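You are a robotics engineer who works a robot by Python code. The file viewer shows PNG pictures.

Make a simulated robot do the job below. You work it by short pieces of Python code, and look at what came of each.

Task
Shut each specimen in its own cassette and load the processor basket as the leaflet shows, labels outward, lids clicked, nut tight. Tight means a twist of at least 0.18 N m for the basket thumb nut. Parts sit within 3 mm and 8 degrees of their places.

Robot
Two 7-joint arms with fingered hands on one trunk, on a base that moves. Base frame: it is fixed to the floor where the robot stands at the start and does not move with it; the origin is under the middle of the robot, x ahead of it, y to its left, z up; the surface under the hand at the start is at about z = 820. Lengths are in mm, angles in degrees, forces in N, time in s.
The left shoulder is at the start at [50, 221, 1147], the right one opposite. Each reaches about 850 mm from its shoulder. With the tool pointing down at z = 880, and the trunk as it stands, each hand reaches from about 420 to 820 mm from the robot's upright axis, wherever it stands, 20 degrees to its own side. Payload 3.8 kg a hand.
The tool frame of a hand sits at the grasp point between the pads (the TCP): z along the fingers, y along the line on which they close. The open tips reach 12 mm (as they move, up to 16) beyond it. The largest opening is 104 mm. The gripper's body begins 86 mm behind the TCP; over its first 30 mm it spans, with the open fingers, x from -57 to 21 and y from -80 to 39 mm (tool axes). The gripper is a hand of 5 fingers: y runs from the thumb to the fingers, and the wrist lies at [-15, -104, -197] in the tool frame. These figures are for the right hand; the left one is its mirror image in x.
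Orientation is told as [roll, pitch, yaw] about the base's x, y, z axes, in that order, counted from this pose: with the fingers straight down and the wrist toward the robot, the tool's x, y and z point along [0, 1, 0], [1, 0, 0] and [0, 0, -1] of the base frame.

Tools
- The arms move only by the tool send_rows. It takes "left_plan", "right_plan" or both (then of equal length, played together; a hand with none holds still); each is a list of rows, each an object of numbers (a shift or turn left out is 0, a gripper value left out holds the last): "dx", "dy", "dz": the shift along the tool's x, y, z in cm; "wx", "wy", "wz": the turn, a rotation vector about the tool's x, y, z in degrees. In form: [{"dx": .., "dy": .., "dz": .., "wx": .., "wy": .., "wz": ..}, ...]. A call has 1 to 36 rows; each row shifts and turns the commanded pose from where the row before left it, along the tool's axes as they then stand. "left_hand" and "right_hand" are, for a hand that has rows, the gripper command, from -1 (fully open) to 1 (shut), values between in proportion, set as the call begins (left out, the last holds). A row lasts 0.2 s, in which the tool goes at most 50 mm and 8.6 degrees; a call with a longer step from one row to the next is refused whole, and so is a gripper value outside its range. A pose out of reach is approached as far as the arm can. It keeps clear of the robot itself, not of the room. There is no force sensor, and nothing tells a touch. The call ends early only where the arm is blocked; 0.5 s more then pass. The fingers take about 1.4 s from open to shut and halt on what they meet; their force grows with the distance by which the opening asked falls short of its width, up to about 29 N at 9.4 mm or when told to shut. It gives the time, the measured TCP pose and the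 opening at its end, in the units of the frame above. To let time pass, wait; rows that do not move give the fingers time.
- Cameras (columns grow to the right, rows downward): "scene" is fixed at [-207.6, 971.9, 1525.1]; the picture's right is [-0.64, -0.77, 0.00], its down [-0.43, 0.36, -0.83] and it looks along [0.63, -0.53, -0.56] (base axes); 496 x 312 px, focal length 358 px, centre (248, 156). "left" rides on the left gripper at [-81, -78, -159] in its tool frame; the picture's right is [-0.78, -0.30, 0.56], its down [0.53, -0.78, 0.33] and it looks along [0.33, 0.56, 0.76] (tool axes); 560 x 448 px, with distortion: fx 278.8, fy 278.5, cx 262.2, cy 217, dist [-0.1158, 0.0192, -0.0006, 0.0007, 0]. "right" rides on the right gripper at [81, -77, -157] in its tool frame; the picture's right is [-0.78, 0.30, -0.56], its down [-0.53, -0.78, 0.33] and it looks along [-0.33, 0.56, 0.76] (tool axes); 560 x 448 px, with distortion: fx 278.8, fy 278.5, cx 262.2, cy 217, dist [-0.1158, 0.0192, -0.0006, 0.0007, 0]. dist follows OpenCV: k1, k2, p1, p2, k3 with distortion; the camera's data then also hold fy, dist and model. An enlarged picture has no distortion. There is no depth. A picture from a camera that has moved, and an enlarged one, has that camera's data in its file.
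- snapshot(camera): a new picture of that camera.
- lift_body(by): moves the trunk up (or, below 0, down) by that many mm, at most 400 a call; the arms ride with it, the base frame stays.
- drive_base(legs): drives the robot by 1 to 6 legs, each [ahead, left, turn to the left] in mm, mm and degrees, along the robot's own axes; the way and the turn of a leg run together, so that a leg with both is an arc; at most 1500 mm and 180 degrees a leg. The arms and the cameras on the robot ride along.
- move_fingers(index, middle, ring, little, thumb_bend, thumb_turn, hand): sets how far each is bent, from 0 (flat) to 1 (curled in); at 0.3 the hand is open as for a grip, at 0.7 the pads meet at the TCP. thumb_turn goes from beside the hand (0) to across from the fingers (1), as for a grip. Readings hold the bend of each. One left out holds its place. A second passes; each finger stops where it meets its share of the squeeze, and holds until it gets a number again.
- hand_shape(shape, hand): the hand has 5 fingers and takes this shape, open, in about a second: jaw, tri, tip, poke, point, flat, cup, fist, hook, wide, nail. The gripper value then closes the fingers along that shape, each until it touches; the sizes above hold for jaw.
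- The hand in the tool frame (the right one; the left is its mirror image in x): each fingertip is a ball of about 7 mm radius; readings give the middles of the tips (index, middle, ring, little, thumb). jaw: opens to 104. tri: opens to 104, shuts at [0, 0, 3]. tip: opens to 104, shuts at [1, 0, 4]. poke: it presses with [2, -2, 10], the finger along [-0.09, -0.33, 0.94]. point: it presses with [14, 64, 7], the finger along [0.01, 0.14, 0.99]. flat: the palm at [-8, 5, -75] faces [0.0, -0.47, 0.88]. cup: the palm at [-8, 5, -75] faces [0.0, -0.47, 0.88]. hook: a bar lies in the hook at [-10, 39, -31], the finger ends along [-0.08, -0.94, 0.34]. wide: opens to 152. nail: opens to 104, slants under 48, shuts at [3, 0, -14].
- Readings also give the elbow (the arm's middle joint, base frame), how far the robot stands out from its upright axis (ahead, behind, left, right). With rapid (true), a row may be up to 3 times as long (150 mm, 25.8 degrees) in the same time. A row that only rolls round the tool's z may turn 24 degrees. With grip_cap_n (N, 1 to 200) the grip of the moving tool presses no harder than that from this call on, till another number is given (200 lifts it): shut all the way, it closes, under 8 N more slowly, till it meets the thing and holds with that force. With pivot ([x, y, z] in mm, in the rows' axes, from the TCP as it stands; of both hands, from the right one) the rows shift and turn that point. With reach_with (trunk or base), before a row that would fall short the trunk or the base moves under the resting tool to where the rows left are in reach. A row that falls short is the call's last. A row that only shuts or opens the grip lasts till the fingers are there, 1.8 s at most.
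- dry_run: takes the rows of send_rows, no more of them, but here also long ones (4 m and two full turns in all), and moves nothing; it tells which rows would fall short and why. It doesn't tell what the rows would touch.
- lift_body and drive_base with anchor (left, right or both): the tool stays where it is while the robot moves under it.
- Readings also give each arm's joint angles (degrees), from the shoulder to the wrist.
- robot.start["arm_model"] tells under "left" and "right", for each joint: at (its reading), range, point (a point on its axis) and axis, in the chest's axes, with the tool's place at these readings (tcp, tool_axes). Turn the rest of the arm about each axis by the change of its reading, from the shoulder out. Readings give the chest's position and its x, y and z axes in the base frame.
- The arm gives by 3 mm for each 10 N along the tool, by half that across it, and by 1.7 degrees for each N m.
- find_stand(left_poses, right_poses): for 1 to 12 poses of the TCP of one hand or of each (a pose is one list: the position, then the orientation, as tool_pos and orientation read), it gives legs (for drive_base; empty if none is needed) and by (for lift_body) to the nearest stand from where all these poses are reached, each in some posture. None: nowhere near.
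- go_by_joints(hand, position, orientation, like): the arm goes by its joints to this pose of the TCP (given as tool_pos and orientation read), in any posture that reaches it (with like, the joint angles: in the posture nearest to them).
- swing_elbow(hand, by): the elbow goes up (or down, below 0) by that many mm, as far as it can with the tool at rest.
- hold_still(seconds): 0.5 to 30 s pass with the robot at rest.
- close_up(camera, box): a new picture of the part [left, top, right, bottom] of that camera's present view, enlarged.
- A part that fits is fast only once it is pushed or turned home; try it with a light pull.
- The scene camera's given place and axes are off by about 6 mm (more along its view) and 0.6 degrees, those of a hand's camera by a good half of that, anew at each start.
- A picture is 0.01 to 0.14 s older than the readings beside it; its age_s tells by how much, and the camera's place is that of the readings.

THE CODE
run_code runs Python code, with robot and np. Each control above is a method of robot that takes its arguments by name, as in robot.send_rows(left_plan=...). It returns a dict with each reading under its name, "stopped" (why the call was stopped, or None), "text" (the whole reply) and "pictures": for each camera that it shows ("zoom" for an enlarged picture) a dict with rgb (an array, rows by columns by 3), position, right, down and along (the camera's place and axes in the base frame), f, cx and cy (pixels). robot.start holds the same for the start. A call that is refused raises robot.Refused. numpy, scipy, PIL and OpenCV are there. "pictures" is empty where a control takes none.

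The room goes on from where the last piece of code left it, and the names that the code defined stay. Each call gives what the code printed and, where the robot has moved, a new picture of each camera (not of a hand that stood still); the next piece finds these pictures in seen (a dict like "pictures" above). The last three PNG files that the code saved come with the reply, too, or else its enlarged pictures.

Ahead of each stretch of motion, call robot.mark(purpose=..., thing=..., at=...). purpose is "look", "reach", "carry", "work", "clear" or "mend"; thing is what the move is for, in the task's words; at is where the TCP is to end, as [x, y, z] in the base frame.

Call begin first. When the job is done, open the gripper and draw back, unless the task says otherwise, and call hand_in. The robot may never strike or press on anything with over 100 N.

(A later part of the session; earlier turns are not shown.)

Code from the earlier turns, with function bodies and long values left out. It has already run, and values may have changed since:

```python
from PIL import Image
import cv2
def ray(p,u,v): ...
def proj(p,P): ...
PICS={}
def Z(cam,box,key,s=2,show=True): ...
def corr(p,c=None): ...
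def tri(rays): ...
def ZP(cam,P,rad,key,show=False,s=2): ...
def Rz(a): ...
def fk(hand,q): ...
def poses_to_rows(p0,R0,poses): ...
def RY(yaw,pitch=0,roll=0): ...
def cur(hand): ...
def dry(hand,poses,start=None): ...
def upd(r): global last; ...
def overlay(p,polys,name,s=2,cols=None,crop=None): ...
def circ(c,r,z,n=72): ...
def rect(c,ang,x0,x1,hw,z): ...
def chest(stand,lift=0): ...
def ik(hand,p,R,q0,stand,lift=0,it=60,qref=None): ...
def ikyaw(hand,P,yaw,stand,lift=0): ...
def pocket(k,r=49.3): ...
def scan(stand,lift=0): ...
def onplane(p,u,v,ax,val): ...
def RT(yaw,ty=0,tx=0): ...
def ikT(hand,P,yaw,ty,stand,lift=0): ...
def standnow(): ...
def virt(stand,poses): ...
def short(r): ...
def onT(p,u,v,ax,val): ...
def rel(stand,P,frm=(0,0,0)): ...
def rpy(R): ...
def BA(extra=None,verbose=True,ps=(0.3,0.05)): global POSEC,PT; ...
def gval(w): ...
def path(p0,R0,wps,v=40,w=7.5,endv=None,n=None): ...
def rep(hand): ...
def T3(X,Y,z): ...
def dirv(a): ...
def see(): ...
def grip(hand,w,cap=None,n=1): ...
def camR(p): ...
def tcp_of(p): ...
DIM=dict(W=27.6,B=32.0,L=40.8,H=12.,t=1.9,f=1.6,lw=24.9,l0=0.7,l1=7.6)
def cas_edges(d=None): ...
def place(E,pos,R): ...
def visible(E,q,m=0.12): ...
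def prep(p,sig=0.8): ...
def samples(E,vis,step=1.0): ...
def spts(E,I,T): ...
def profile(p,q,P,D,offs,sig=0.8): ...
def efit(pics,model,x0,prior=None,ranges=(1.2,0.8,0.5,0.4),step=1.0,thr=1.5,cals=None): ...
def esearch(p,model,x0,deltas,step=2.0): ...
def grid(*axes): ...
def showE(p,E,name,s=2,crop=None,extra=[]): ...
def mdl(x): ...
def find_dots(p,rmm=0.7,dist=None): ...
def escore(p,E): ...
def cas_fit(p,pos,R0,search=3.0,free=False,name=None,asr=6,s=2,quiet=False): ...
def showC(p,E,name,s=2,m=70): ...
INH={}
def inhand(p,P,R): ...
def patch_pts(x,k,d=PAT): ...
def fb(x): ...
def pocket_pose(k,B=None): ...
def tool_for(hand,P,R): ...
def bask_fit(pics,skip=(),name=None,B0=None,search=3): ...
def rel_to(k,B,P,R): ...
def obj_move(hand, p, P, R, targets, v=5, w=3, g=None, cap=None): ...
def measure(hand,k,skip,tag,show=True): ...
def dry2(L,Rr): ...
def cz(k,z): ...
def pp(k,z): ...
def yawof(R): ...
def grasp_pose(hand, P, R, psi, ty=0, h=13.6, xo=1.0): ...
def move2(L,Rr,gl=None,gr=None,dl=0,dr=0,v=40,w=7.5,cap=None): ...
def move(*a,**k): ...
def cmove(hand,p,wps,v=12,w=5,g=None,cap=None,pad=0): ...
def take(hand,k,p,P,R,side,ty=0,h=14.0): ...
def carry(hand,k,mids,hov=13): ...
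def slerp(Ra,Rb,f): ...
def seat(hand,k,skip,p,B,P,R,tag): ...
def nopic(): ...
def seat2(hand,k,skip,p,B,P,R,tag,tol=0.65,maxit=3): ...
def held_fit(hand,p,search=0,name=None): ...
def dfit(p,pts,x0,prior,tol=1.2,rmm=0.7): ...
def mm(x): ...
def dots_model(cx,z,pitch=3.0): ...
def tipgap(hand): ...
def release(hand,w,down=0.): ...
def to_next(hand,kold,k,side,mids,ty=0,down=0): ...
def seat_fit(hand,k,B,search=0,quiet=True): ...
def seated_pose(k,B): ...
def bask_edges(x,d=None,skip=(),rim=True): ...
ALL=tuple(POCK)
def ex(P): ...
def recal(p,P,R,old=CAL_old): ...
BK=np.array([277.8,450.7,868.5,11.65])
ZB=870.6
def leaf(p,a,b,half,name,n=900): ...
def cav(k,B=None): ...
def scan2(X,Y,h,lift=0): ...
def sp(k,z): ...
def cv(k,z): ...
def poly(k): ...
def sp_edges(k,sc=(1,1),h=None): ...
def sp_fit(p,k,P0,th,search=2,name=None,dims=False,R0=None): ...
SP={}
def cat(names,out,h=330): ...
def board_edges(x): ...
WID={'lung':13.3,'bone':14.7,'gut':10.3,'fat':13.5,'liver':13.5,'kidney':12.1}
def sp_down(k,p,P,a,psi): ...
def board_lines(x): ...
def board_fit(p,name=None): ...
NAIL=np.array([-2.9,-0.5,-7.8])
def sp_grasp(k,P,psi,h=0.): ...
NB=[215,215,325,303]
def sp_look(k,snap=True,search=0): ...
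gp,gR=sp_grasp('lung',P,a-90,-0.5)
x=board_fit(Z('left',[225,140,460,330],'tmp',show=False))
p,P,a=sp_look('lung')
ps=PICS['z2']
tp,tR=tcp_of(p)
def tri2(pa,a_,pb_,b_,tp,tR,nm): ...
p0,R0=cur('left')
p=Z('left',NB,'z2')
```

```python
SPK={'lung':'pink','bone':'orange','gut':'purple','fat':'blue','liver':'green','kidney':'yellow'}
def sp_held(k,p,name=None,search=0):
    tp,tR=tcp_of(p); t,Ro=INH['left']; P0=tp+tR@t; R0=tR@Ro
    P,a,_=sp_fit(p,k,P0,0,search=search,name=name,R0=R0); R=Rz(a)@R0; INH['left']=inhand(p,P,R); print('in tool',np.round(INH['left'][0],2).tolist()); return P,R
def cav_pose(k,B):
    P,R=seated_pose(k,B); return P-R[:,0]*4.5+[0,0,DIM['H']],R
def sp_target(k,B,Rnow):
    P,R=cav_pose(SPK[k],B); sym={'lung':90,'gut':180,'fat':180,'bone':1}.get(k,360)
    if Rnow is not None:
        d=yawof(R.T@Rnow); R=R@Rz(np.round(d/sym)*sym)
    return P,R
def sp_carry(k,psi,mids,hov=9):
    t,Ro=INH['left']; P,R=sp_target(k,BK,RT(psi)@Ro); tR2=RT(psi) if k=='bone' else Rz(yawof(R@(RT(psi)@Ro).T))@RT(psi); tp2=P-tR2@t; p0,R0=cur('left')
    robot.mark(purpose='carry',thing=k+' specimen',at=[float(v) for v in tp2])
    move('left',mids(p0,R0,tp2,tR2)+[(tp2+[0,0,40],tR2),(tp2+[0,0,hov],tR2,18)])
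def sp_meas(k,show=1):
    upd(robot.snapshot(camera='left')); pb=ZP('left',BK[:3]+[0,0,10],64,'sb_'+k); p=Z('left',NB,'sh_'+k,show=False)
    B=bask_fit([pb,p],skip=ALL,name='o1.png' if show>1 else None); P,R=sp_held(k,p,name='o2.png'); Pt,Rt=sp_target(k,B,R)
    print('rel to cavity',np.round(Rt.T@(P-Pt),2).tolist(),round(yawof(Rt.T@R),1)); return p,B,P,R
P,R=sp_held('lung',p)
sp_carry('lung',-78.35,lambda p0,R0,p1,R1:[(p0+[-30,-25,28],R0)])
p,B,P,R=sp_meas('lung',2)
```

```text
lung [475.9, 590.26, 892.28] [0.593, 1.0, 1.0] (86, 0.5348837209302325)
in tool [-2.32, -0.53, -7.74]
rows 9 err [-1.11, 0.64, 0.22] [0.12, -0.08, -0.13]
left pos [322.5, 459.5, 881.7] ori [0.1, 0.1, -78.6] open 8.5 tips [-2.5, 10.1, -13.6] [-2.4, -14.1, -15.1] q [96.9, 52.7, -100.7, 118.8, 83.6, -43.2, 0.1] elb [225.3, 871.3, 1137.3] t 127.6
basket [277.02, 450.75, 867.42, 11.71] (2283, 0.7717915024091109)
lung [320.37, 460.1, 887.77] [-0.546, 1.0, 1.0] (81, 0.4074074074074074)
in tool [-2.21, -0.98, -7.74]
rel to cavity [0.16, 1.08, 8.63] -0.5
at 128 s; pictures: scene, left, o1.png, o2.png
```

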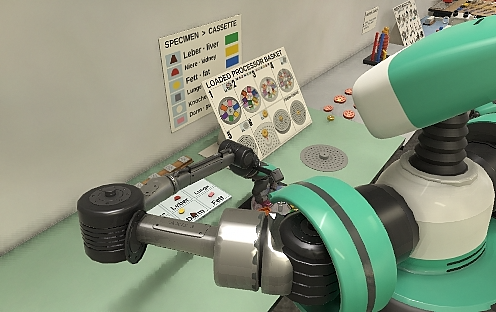

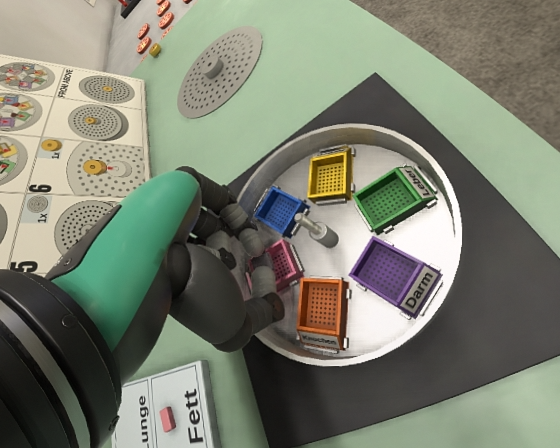

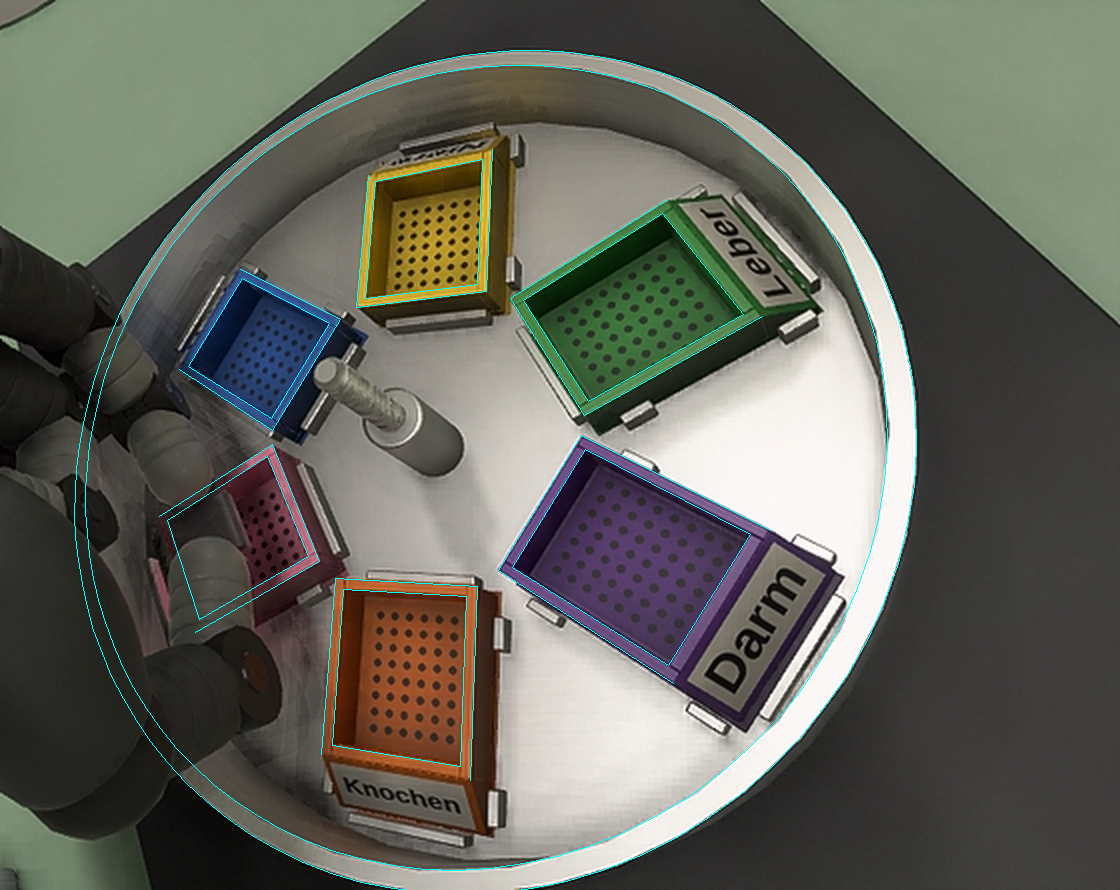

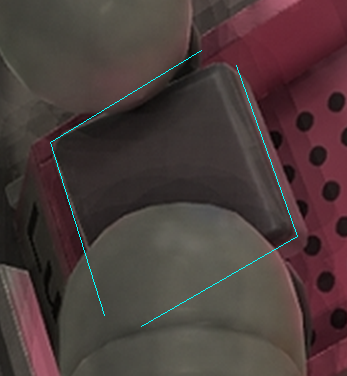

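```python
a_=np.clip((PICS['sh_lung']['rgb']/255.)**0.6*255,0,255).astype(np.uint8); b_=np.clip((PICS['z2']['rgb']/255.)**0.6*255,0,255).astype(np.uint8)
Image.fromarray(np.hstack([b_[130:330,140:360],a_[130:330,140:360]])).resize((1320,600),Image.LANCZOS).save('o1.png')
```

```text
at 128 s; pictures: o1.png
```

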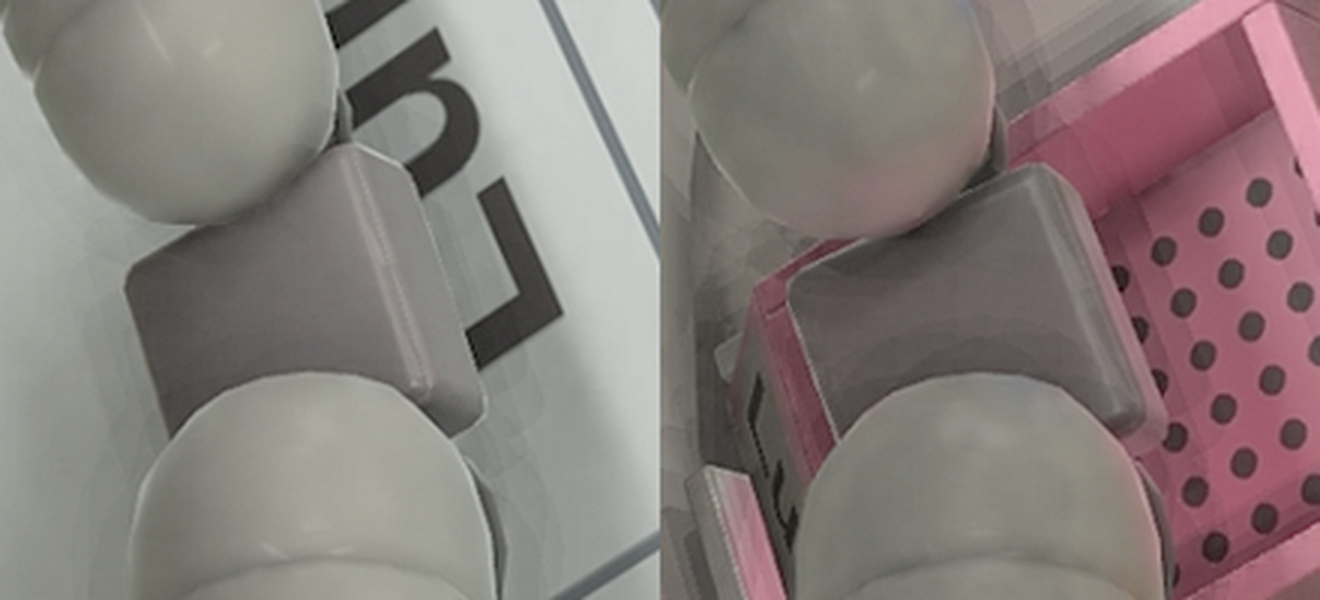

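```python
def sp_drop(k,p,B,P,R,h=0.2):
    Pt,Rt=sp_target(k,B,R)
    obj_move('left',p,P,R,[(Pt+[0,0,3.5],Rt),(Pt+[0,0,h],Rt,2.5)],v=5)
    upd(robot.snapshot(camera='left')); pb=ZP('left',BK[:3]+[0,0,10],64,'sb_'+k); B=bask_fit([pb],skip=ALL); tp,tR=tcp_of(pb); Pt,Rt=sp_target(k,B,R)
    e=Rt.T@(tp+tR@INH['left'][0]-Pt); print('at release',np.round(e,2).tolist()); return pb,B,e
INH['left']=(np.array([-2.6,-0.3,-7.7]),INH['left'][1]); tp,tR=tcp_of(p); P=tp+tR@INH['left'][0]
pb,B,e=sp_drop('lung',p,B,P,R)
Z('left',NB,'z1')
```

```text
rows 4
left pos [324.1, 458.6, 874.5] ori [-0.2, -0.4, -78.0] open 8.5 tips [-2.5, 10.1, -13.6] [-2.4, -14.1, -15.1] q [95.8, 52.6, -101.1, 118.3, 82.5, -42.0, 0.4] elb [222.8, 876.0, 1136.5] t 128.6
basket [277.11, 450.91, 868.78, 11.68] (1920, 0.8182291666666667)
at release [0.51, 0.26, -0.04]
at 129 s; pictures: scene, left, z1.png
```

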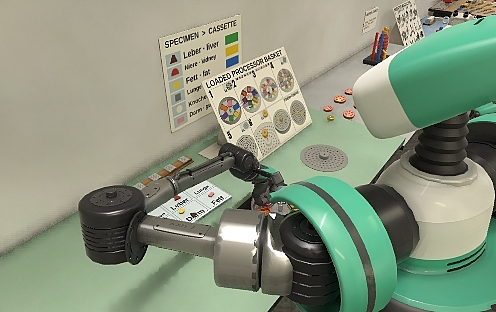

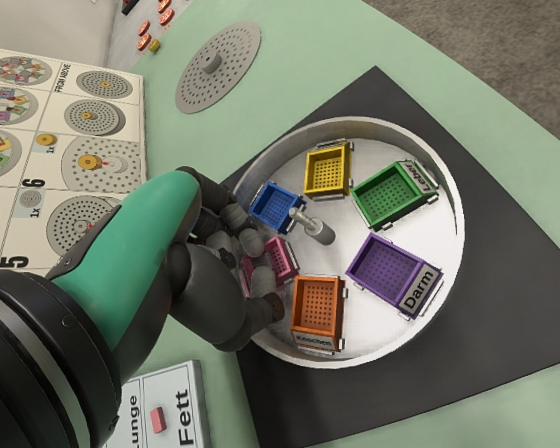

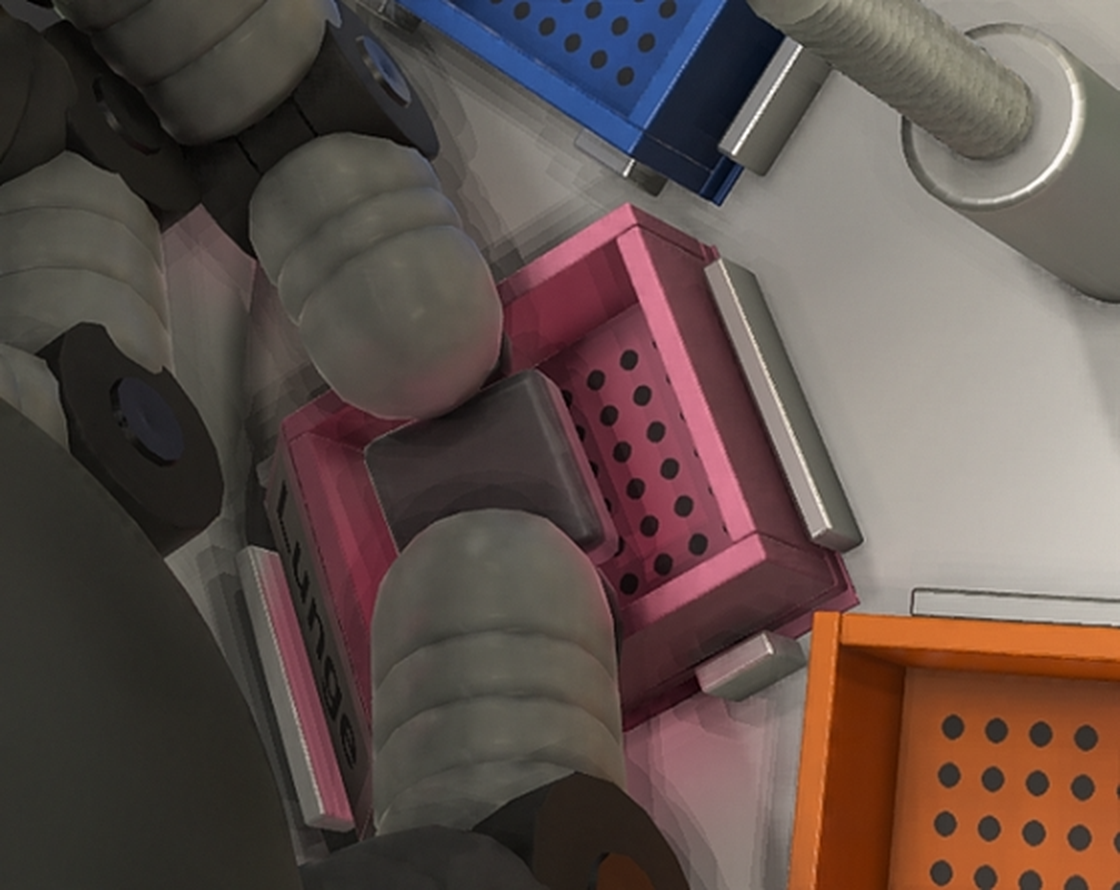

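```python
def sp_result(k,B=None,name='o2.png'):
    upd(robot.snapshot(camera='left')); pb=ZP('left',BK[:3]+[0,0,10],64,'sb_'+k); B=bask_fit([pb],skip=ALL)
    Pt,Rt=sp_target(k,B,None); Pt=Pt-[0,0,DIM['H']-1.86]; p=ZP('left',Pt+[0,0,4],20,'sr_'+k)
    m=lambda x:place(sp_edges(k),Pt+Rt@np.array([x[0],x[1],0]),Rt@Rz(x[2]))
    x=esearch(p,m,np.zeros(3),grid(np.arange(-4,4.01,.5),np.arange(-4,4.01,.5),np.arange(-20,21,4.)),step=1.)
    x,i=efit([p],m,x,prior=[3,3,10],ranges=(.6,.4),step=.5,thr=2.); print('RESULT',k,np.round(x,1),i)
    showC(p,m(x)+place(cas_edges(),*seated_pose(SPK[k],B)),name,m=30); return x
robot.mark(purpose='clear',thing='lung specimen',at=[323.,459.,915.])
grip('left',19)
sp_result('lung')
```

```text
left pos [324.2, 458.7, 874.6] ori [-0.2, -0.4, -78.0] open 19.7 tips [-2.6, 16.9, -14.4] [-4.0, -17.7, -15.3] q [95.8, 52.7, -101.1, 118.3, 82.5, -42.0, 0.4] elb [222.8, 876.0, 1136.5] t 130.1
basket [277.11, 451.01, 868.81, 11.7] (1908, 0.8176100628930818)
RESULT lung [-3.4  1.4 -0.3] (75, 0.8133333333333334)
at 130 s; pictures: scene, left, o2.png
```

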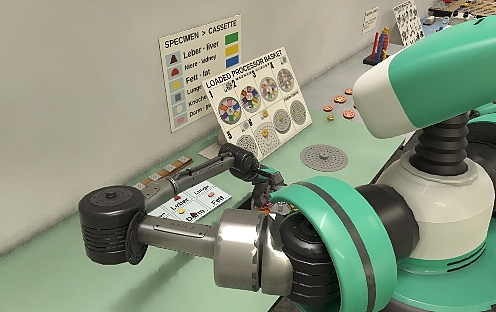

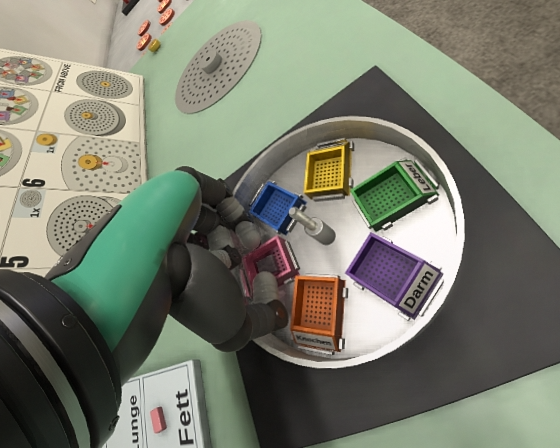

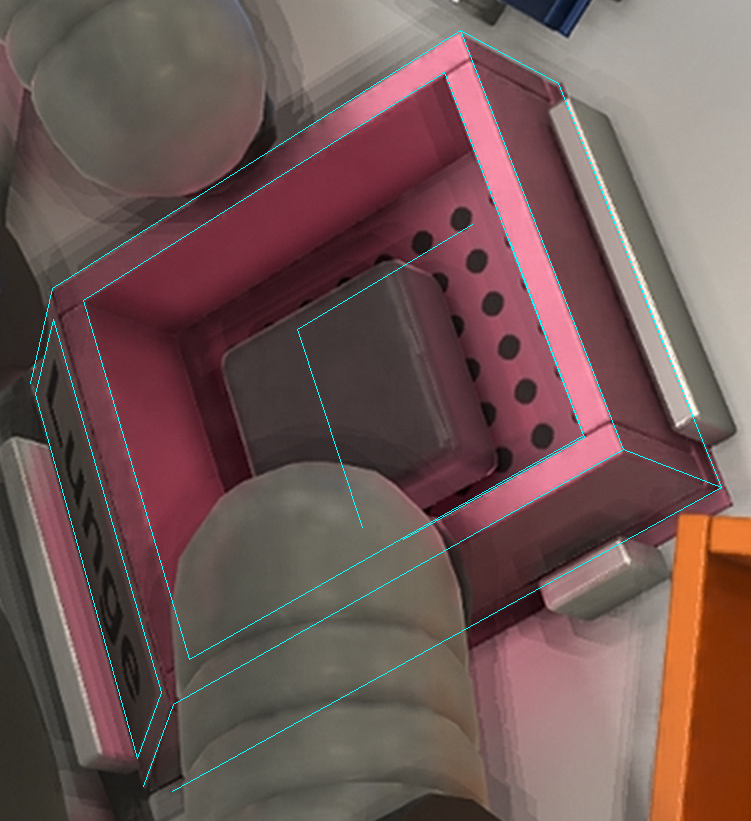

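```python
_profile=profile
def profile(p,q,P,D,offs,sig=0.8):
    uv,n,gr=_profile(p,q,P,D,offs,sig)
    if 'mask' in p:
        H,W=p['mask'].shape; gr=gr*p['mask'][np.clip(uv[:,1].astype(int),0,H-1),np.clip(uv[:,0].astype(int),0,W-1)][:,None]
    return uv,n,gr
def sp_result(k,B=None,name='o2.png',snap=True,x0=None):
    if snap: upd(robot.snapshot(camera='left'))
    if B is None: B=bask_fit([ZP('left',BK[:3]+[0,0,10],64,'sb_'+k)],skip=ALL)
    Pr,Rt=sp_target(k,B,None); Pt=Pr-[0,0,DIM['H']-1.86]; p=ZP('left',Pt+[0,0,4],20,'sr_'+k)
    M=np.zeros(p['rgb'].shape[:2],np.uint8); cv2.fillPoly(M,[np.round(proj(corr(p),rect(Pr,yawof(Rt),-13.2,13.2,11.2,Pr[2]))).astype(np.int32)],1); p['mask']=M
    m=lambda x:place(sp_edges(k),Pt+Rt@np.array([x[0],x[1],0]),Rt@Rz(x[2]))
    x=x0 if x0 is not None else esearch(p,m,np.zeros(3),grid(np.arange(-4,4.01,.5),np.arange(-4,4.01,.5),np.arange(-20,21,4.)),step=1.)
    x,i=efit([p],m,x,prior=[3,3,10],ranges=(.6,.4),step=.5,thr=2.); print('RESULT',k,np.round(x,1),i)
    showC(p,m(x)+place(cas_edges(),*seated_pose(SPK[k],B)),name,m=30); return x
sp_result('lung',snap=False)
```

```text
basket [277.11, 451.01, 868.81, 11.69] (1912, 0.8368200836820083)
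RESULT lung [ 2.6  0.2 -1.7] (84, 0.8690476190476191)
at 130 s; pictures: o2.png
```

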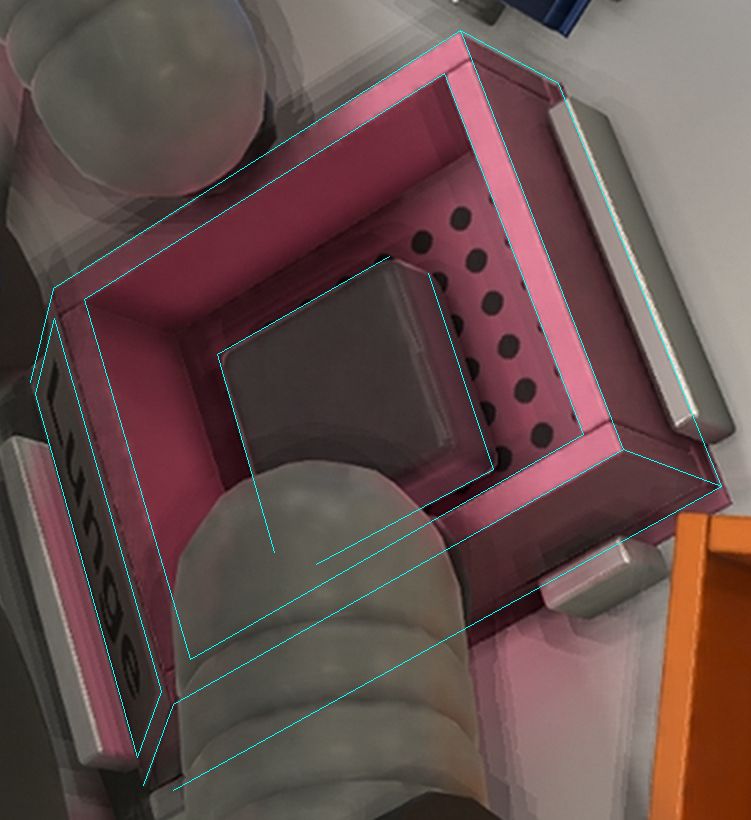

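```python
def sp_approach(k,psi,mids=lambda p0,R0,p1,R1:[],up=32):
    p0,R0=cur('left'); gp,gR=sp_grasp(k,SP[k][0],psi)
    robot.mark(purpose='reach',thing=k+' specimen',at=[float(v) for v in gp])
    move('left',[(p0+[0,0,14],R0,12),(p0+[0,0,up],R0)]+mids(p0,R0,gp,gR)+[(gp+[0,0,45],gR),(gp+[0,0,14],gR,18)],g=gval(WID[k]+11))
    return sp_look(k,search=1.6)
def sp_pick(k,p,P,a,psi):
    gp,gR=sp_grasp(k,P,psi,-0.4)
    cmove('left',p,[(gp+[0,0,7],gR),(gp,gR,4)],v=7)
    p,P,a=sp_look(k); tp,tR=tcp_of(p); t=tR.T@(P-tp)
    if t[2]>-7.2 or abs(t[0]-NAIL[0])>1.3 or t[2]<-9.3:
        gp,gR=sp_grasp(k,P,psi,-0.5); cmove('left',p,[(gp,gR)],v=2.2); p,P,a=sp_look(k)
    grip('left',0,cap=5)
    p,P,a=sp_look(k); INH['left']=inhand(p,P,Rz(a)); print('gap',tipgap('left'))
    Image.fromarray(p['rgb']).resize((840,668),Image.LANCZOS).save('o2.png'); return p,P,a
NAIL[:2]=[-2.5,-0.2]
p,P,a=sp_approach('bone',-25)
```

```text
rows 14 err [1.32, 1.63, -0.2] [0.16, 0.59, -0.2]
left pos [445.0, 731.8, 876.6] ori [-0.1, 0.6, -25.2] open 25.8 tips [-3.5, 20.5, -14.1] [-1.9, -21.1, -15.3] q [92.5, 84.9, -97.1, 113.4, 71.2, -44.1, 22.4] elb [97.5, 978.5, 1138.4] t 133.3
board [-0.51, 0.83, -0.31, -0.02] 324 0.96
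bone [442.39, 729.19, 870.29] [-3.146, 1.0, 1.0] (85, 0.6352941176470588)
pred [441.9 728.8 870.3] specimen in tool [-2.34, -0.12, 3.84]
at 133 s; pictures: scene, left, o1.png
```

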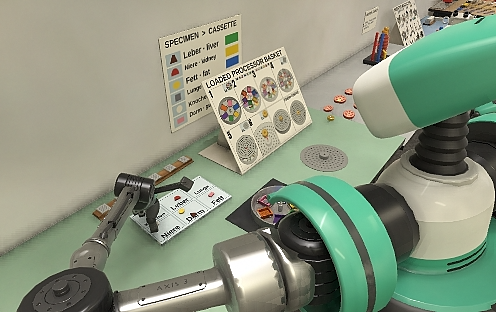

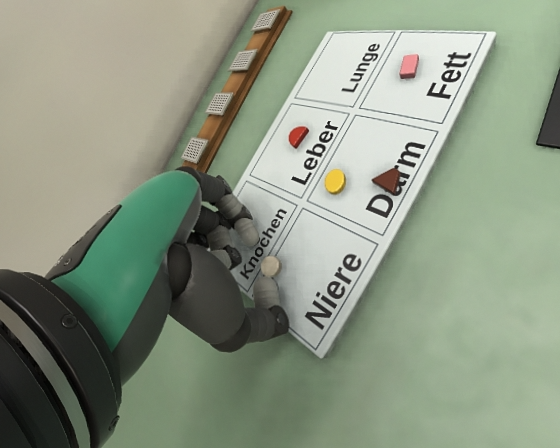

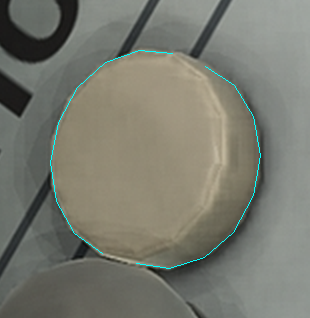

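```python
Z('left',[165,85,258,175],'L24l1'); Z('left',[215,0,308,80],'L24l2',show=False)
p,P,a=sp_pick('bone',p,P,a,-25)
```

```text
rows 4
left pos [445.1, 729.9, 864.4] ori [-0.2, 0.1, -25.2] open 25.8 tips [-3.5, 20.5, -14.1] [-1.9, -21.1, -15.3] q [91.2, 84.7, -97.7, 113.3, 69.5, -42.0, 23.5] elb [96.8, 979.4, 1135.0] t 134.3
board [0.27, 1.29, -0.58, 0.05] 309 0.97
bone [443.07, 729.62, 870.02] [-3.812, 1.0, 1.0] (85, 0.5058823529411764)
pred [443.2 729.6 870. ] specimen in tool [-1.16, 0.09, -6.98]
rows 1
left pos [445.3, 732.7, 862.7] ori [0.3, -0.1, -25.2] open 25.9 tips [-3.5, 20.5, -14.1] [-1.9, -21.1, -15.3] q [91.1, 84.6, -97.8, 113.0, 68.8, -41.8, 23.7] elb [98.6, 980.7, 1138.0] t 134.8
board [0.42, 1.83, 0.24, 0.03] 303 0.96
bone [443.27, 730.18, 870.84] [-4.249, 1.0, 1.0] (85, 0.5176470588235295)
pred [443.2 730.2 870.8] specimen in tool [-3.17, -0.69, -8.17]
left pos [445.1, 732.8, 863.0] ori [0.3, -0.1, -25.2] open 10.8 tips [-3.9, 10.6, -13.3] [-3.2, -14.3, -16.1] q [91.1, 84.6, -97.8, 113.1, 68.9, -41.9, 23.7] elb [99.2, 979.9, 1138.8] t 136.3
board [0.47, 1.87, 0.31, 0.04] 299 0.97
bone [443.42, 729.63, 870.91] [-9.683, 1.0, 1.0] (66, 0.5454545454545454)
pred [443.3 730.2 870.9] specimen in tool [-3.63, -0.1, -7.94]
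gap 25.066710992868607
at 136 s; pictures: scene, left, L24l1.png, o1.png, o2.png
```

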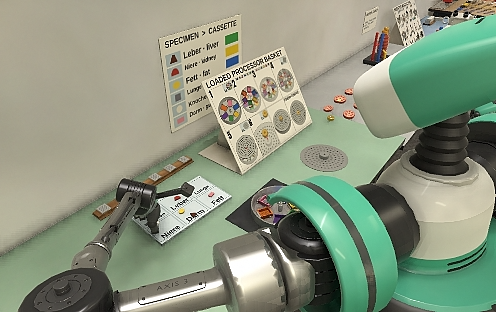

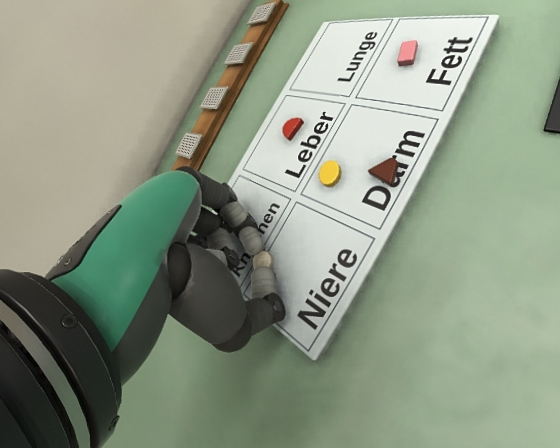

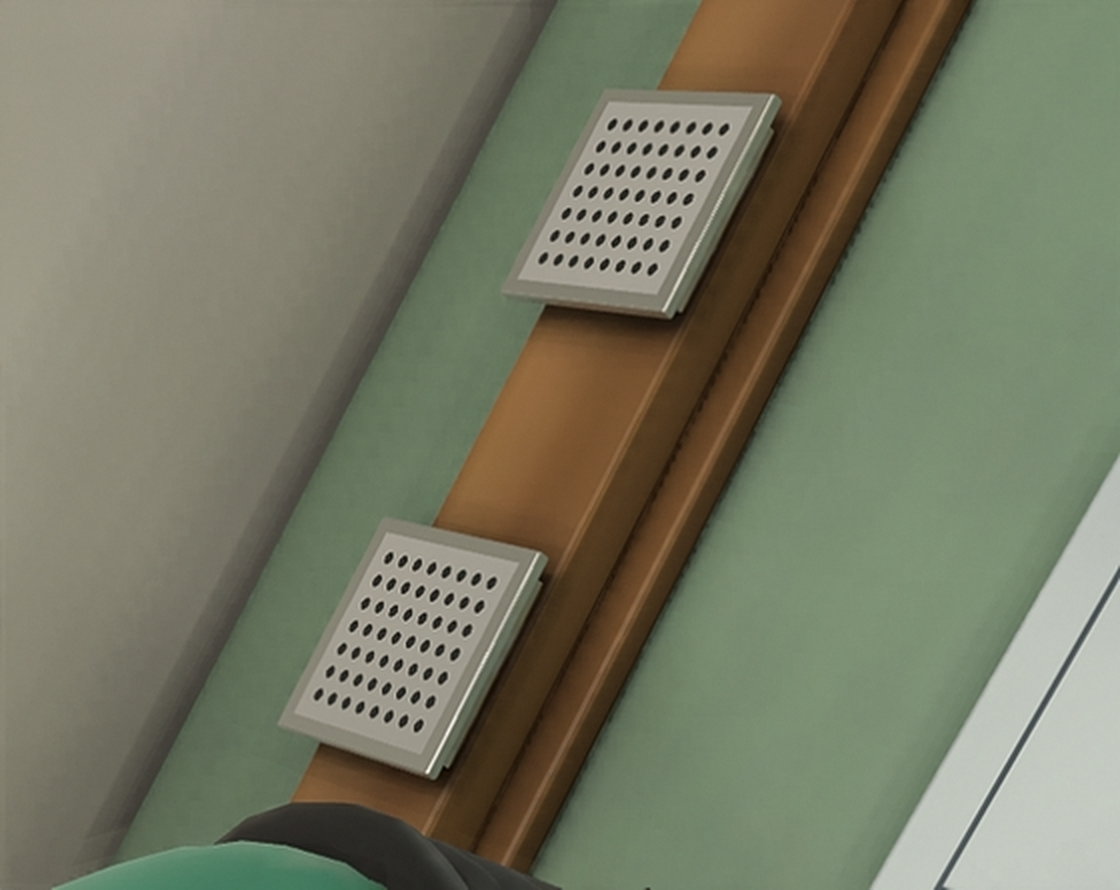

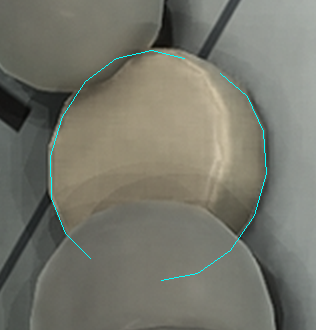

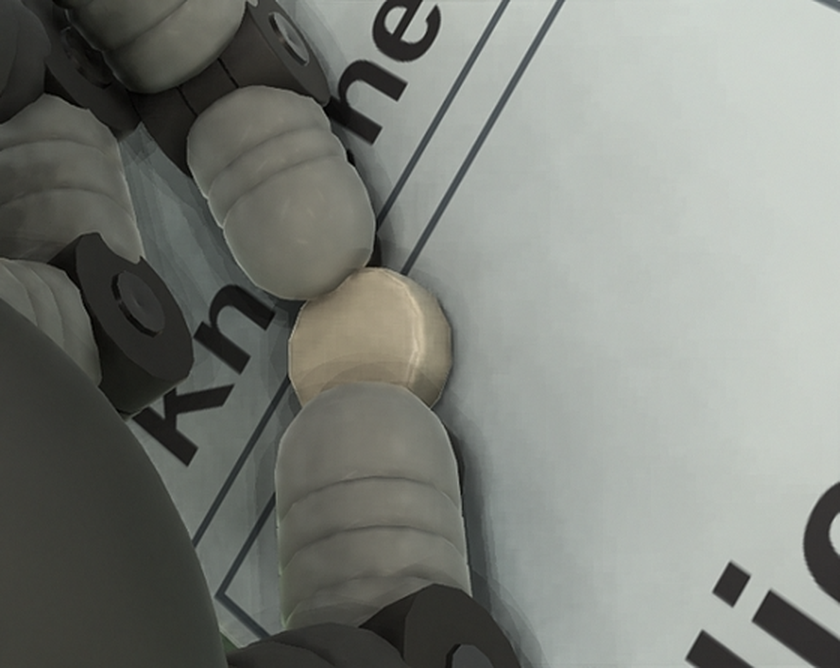

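```python
def sp_lift(mids): return lambda p0,R0,p1,R1:[(p0+[0,0,16],R0,8)]+mids(p0,R0,p1,R1)
sp_carry('bone',-18.35,sp_lift(lambda p0,R0,p1,R1:[(p0+[-25,-40,48],R0)]))
p,B,P,R=sp_meas('bone',1); Image.fromarray(p['rgb']).resize((840,668),Image.LANCZOS).save('o1.png')
```

```text
rows 13 err [0.17, -2.79, -0.98] [0.03, 0.09, -0.25]
left pos [293.3, 493.7, 880.3] ori [0.0, 0.1, -18.6] open 9.0 tips [-4.3, 10.9, -12.5] [-3.1, -13.5, -15.0] q [96.2, 50.4, -103.2, 137.9, 40.8, -78.0, 89.0] elb [231.1, 866.6, 1135.9] t 139.4
basket [277.57, 451.19, 869.04, 11.84] (2328, 0.8049828178694158)
bone [291.6, 491.86, 887.55] [2.657, 1.0, 1.0] (58, 0.603448275862069)
in tool [-3.34, -0.27, -7.94]
rel to cavity [0.07, -1.76, 6.79] -0.4
at 139 s; pictures: scene, left, o2.png, o1.png
```

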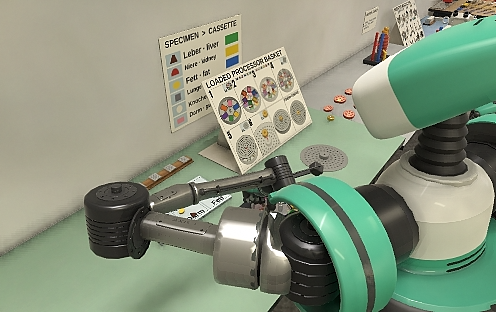

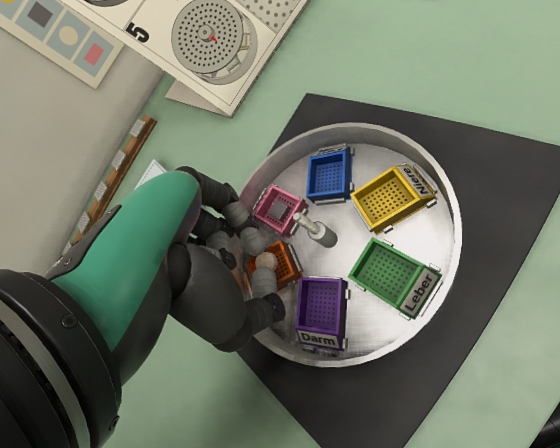

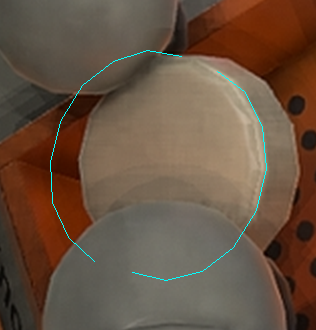

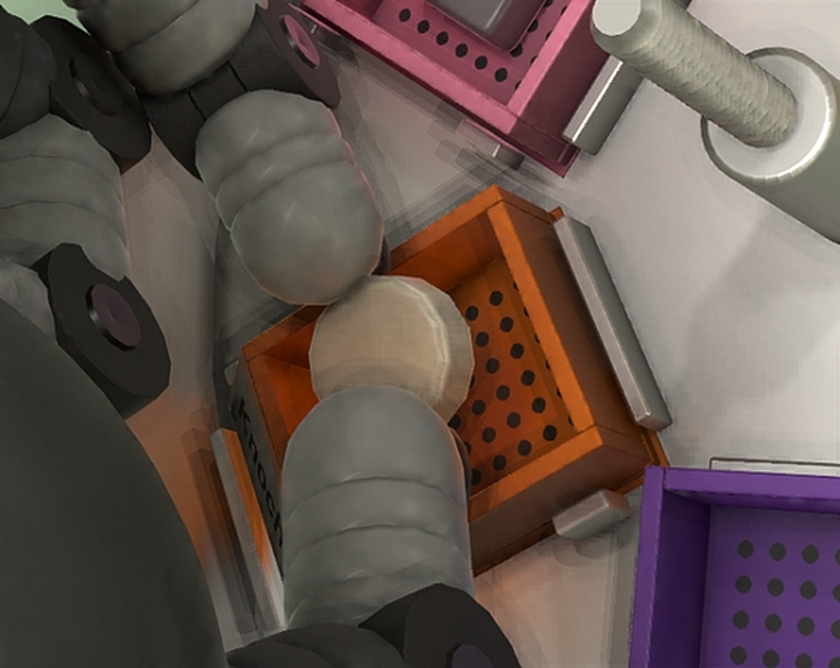

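```python
INH['left']=(np.array([-4.9,-0.2,-7.7]),INH['left'][1]); tp,tR=tcp_of(p); P=tp+tR@INH['left'][0]
pb,B,e=sp_drop('bone',p,B,P,R)
Z('left',NB,'z1',s=1)
robot.mark(purpose='clear',thing='bone specimen',at=[292.,494.,915.])
assert np.abs(e).max()<2.5
grip('left',20)
sp_result('bone'); sp_result('lung',snap=False,name='o1.png',x0=np.array([2.6,.2,-1.7]))
```

```text
rows 4
left pos [295.1, 498.2, 875.7] ori [0.3, -0.1, -18.1] open 9.0 tips [-4.3, 10.9, -12.5] [-3.1, -13.5, -15.0] q [95.6, 50.7, -103.8, 138.1, 39.5, -78.4, 89.4] elb [226.8, 868.3, 1132.3] t 140.5
basket [277.53, 449.5, 868.65, 11.81] (2000, 0.839)
at release [-0.1, 0.44, 1.48]
left pos [295.1, 498.2, 875.7] ori [0.3, -0.1, -18.1] open 20.1 tips [-4.0, 17.1, -13.9] [-3.2, -19.0, -14.5] q [95.6, 50.7, -103.8, 138.1, 39.5, -78.4, 89.4] elb [226.8, 868.3, 1132.3] t 141.8
basket [277.52, 449.4, 868.68, 11.81] (1970, 0.867005076142132)
RESULT bone [ 0.9 -0.2  3. ] (82, 0.4878048780487805)
basket [277.52, 449.4, 868.68, 11.81] (1971, 0.8513444951801116)
RESULT lung [ 2.3  0.4 -1.5] (81, 0.7654320987654321)
at 142 s; pictures: scene, left, z1.png, o2.png, o1.png
```

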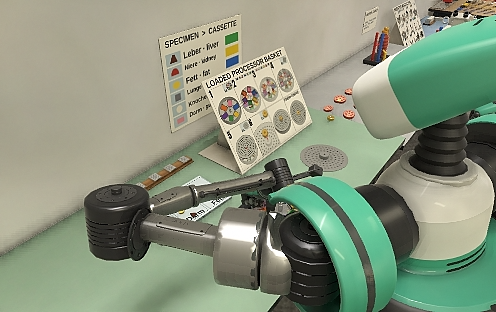

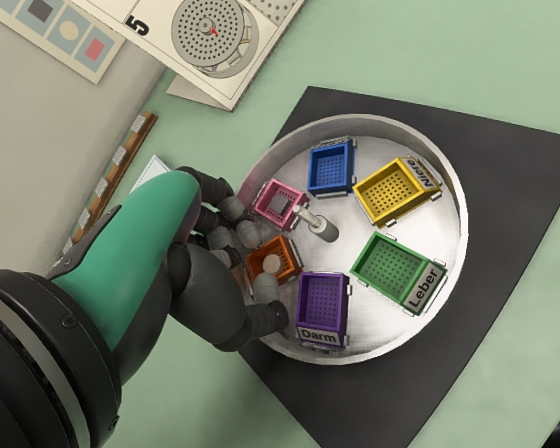

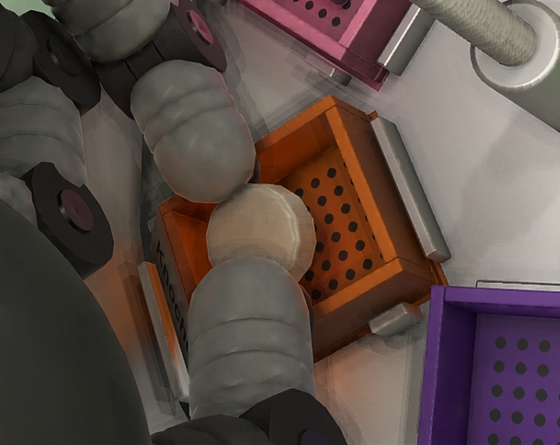

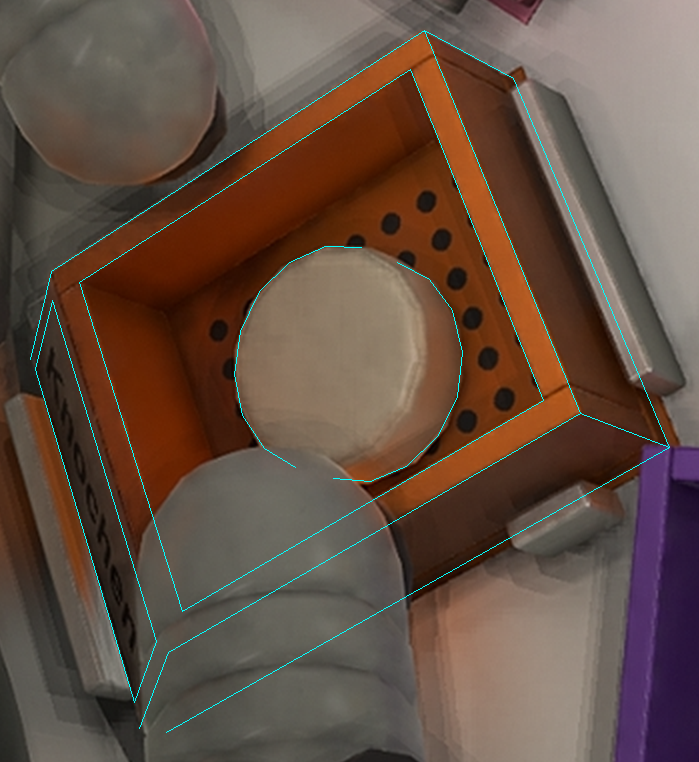

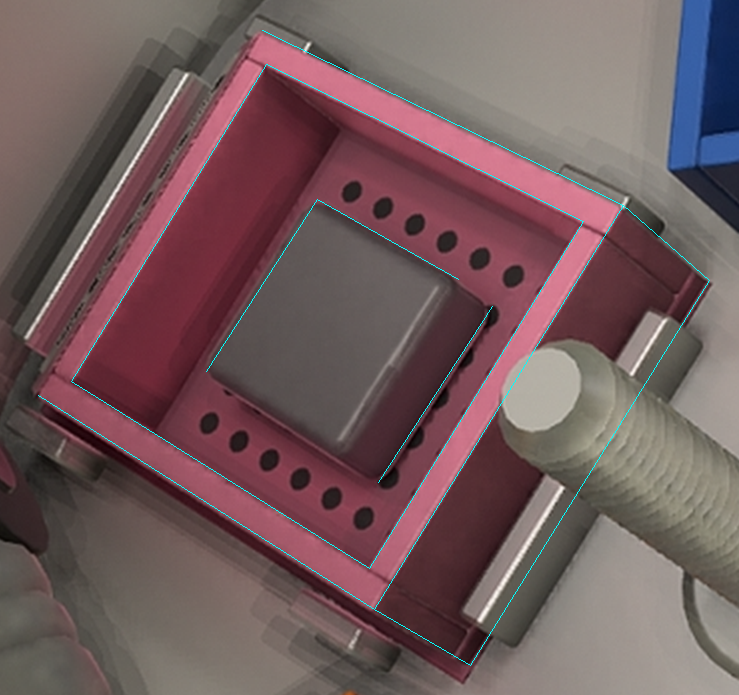

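```python
seq=[]
for s_,y1,k,y2 in [('gut',20,'purple',41.65),('liver',-95,'green',101.65),('fat',25,'blue',-138.35),('kidney',-1,'yellow',-198.35)]:
    seq+=[(sp(s_,900),RT(y1)),(sp(s_,863),RT(y1)),((370,520,930),RT((y1+y2)/2)),(cv(k,925),RT(y2)),(cv(k,872),RT(y2))]
print(short(dry('left',seq[:10]))); print(short(dry('left',seq[10:])))
p,P,a=sp_approach('gut',SP['gut'][1]+90)
p,P,a=sp_pick('gut',p,P,a,a+90)
```

```text
left hand would fall short: row 10 (row 10: joint 2, 7 at its end (1 is at the shoulder); short by 10.0 mm and 0.0 degrees; another posture of the arm reaches the last pose; with reach_with the robot looks for a place from which the rows are in reach)
every row is in reach
rows 10 err [-1.7, 1.14, 1.1] [-0.07, 0.19, 0.23]
left pos [442.2, 559.0, 877.9] ori [0.0, 0.2, 20.3] open 20.1 tips [-4.0, 17.1, -13.9] [-1.8, -18.4, -15.3] q [94.9, 45.8, -99.0, 110.8, 47.5, -86.9, 102.0] elb [239.9, 842.9, 1136.4] t 144.2
board [-0.84, 0.83, -0.78, 0.07] 164 0.96
gut [444.07, 556.37, 869.82] [-69.659, 1.004, 0.982] (109, 0.8990825688073395)
pred [443.7 556.3 869.8] specimen in tool [-1.92, 2.29, 5.24]
rows 4
left pos [442.2, 560.2, 863.5] ori [-0.1, 0.1, 20.3] open 20.8 tips [-2.6, 18.2, -14.4] [-1.8, -18.4, -15.3] q [93.4, 45.9, -99.6, 110.1, 45.9, -85.6, 102.4] elb [239.8, 848.6, 1126.5] t 145.5
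board [-0.51, 1.8, -0.38, 0.07] 151 0.95
gut [444.4, 557.35, 870.22] [-69.59, 1.007, 0.988] (115, 0.8956521739130435)
pred [444.4 557.3 870.2] specimen in tool [-3.77, 0.49, -8.14]
left pos [444.9, 560.4, 864.1] ori [-0.1, 0.1, 20.3] open 10.3 tips [-4.4, 10.6, -12.5] [-1.8, -14.1, -14.8] q [93.5, 45.8, -99.6, 110.0, 45.9, -85.6, 102.4] elb [239.8, 848.6, 1126.5] t 146.2
board [0.29, 0.9, -1.06, -0.01] 149 0.99
gut [445.19, 556.46, 869.54] [-71.208, 1.007, 1.0] (96, 0.7916666666666666)
pred [445.2 556.5 869.5] specimen in tool [-3.72, 0.11, -7.85]
gap 24.942734413051028
at 146 s; pictures: scene, left, o1.png, o2.png
```

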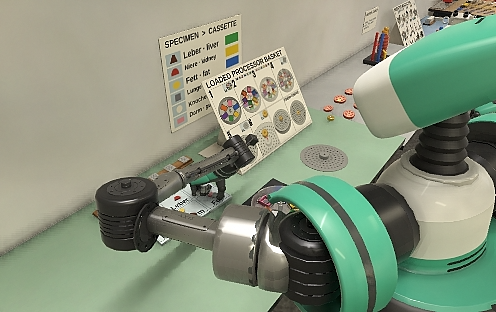

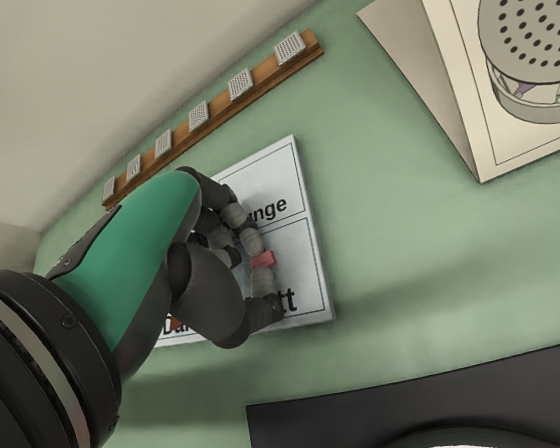

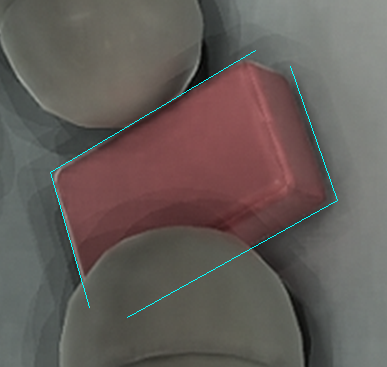

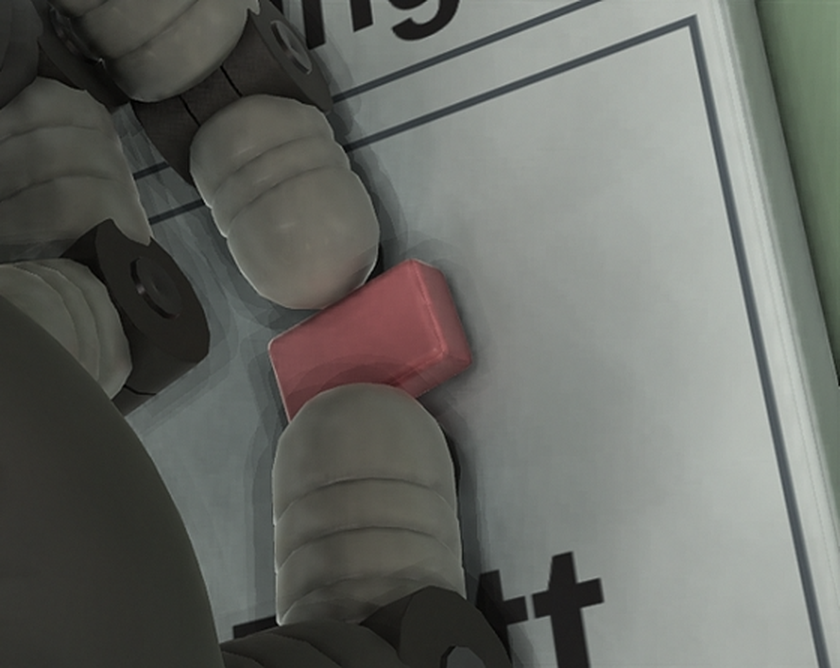

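```python
r=upd(robot.send_rows(left_plan=[dict(dx=0.)]*3)); rep('left'); print(tipgap('left'))
p0,R0=cur('left'); robot.mark(purpose='carry',thing='gut specimen',at=[float(v) for v in cav('purple')+[0,0,5]])
move('left',[(p0+[0,0,16],R0)],v=8); print(tipgap('left'))
upd(robot.snapshot(camera='left')); p=Z('left',NB,'z1',show=False); Image.fromarray(p['rgb']).resize((840,668),Image.LANCZOS).save('o2.png')
```

```text
left pos [444.7, 560.1, 864.3] ori [-0.1, 0.1, 20.3] open 5.4 tips [-4.4, 8.5, -12.7] [-1.8, -14.1, -14.8] q [93.5, 45.8, -99.6, 110.0, 46.0, -85.6, 102.3] elb [239.8, 848.6, 1126.5] t 147.3
22.845787357847836
rows 3 err [-0.4, -0.5, -1.9] [-0.03, 0.09, 0.0]
left pos [444.3, 559.6, 878.4] ori [-0.1, 0.2, 20.3] open 5.2 tips [-4.4, 8.5, -12.7] [-1.8, -14.1, -14.8] q [94.5, 46.2, -98.3, 110.8, 47.4, -87.0, 101.4] elb [241.4, 847.4, 1132.6] t 148.2
22.845787357847836
at 148 s; pictures: scene, left, o2.png
```

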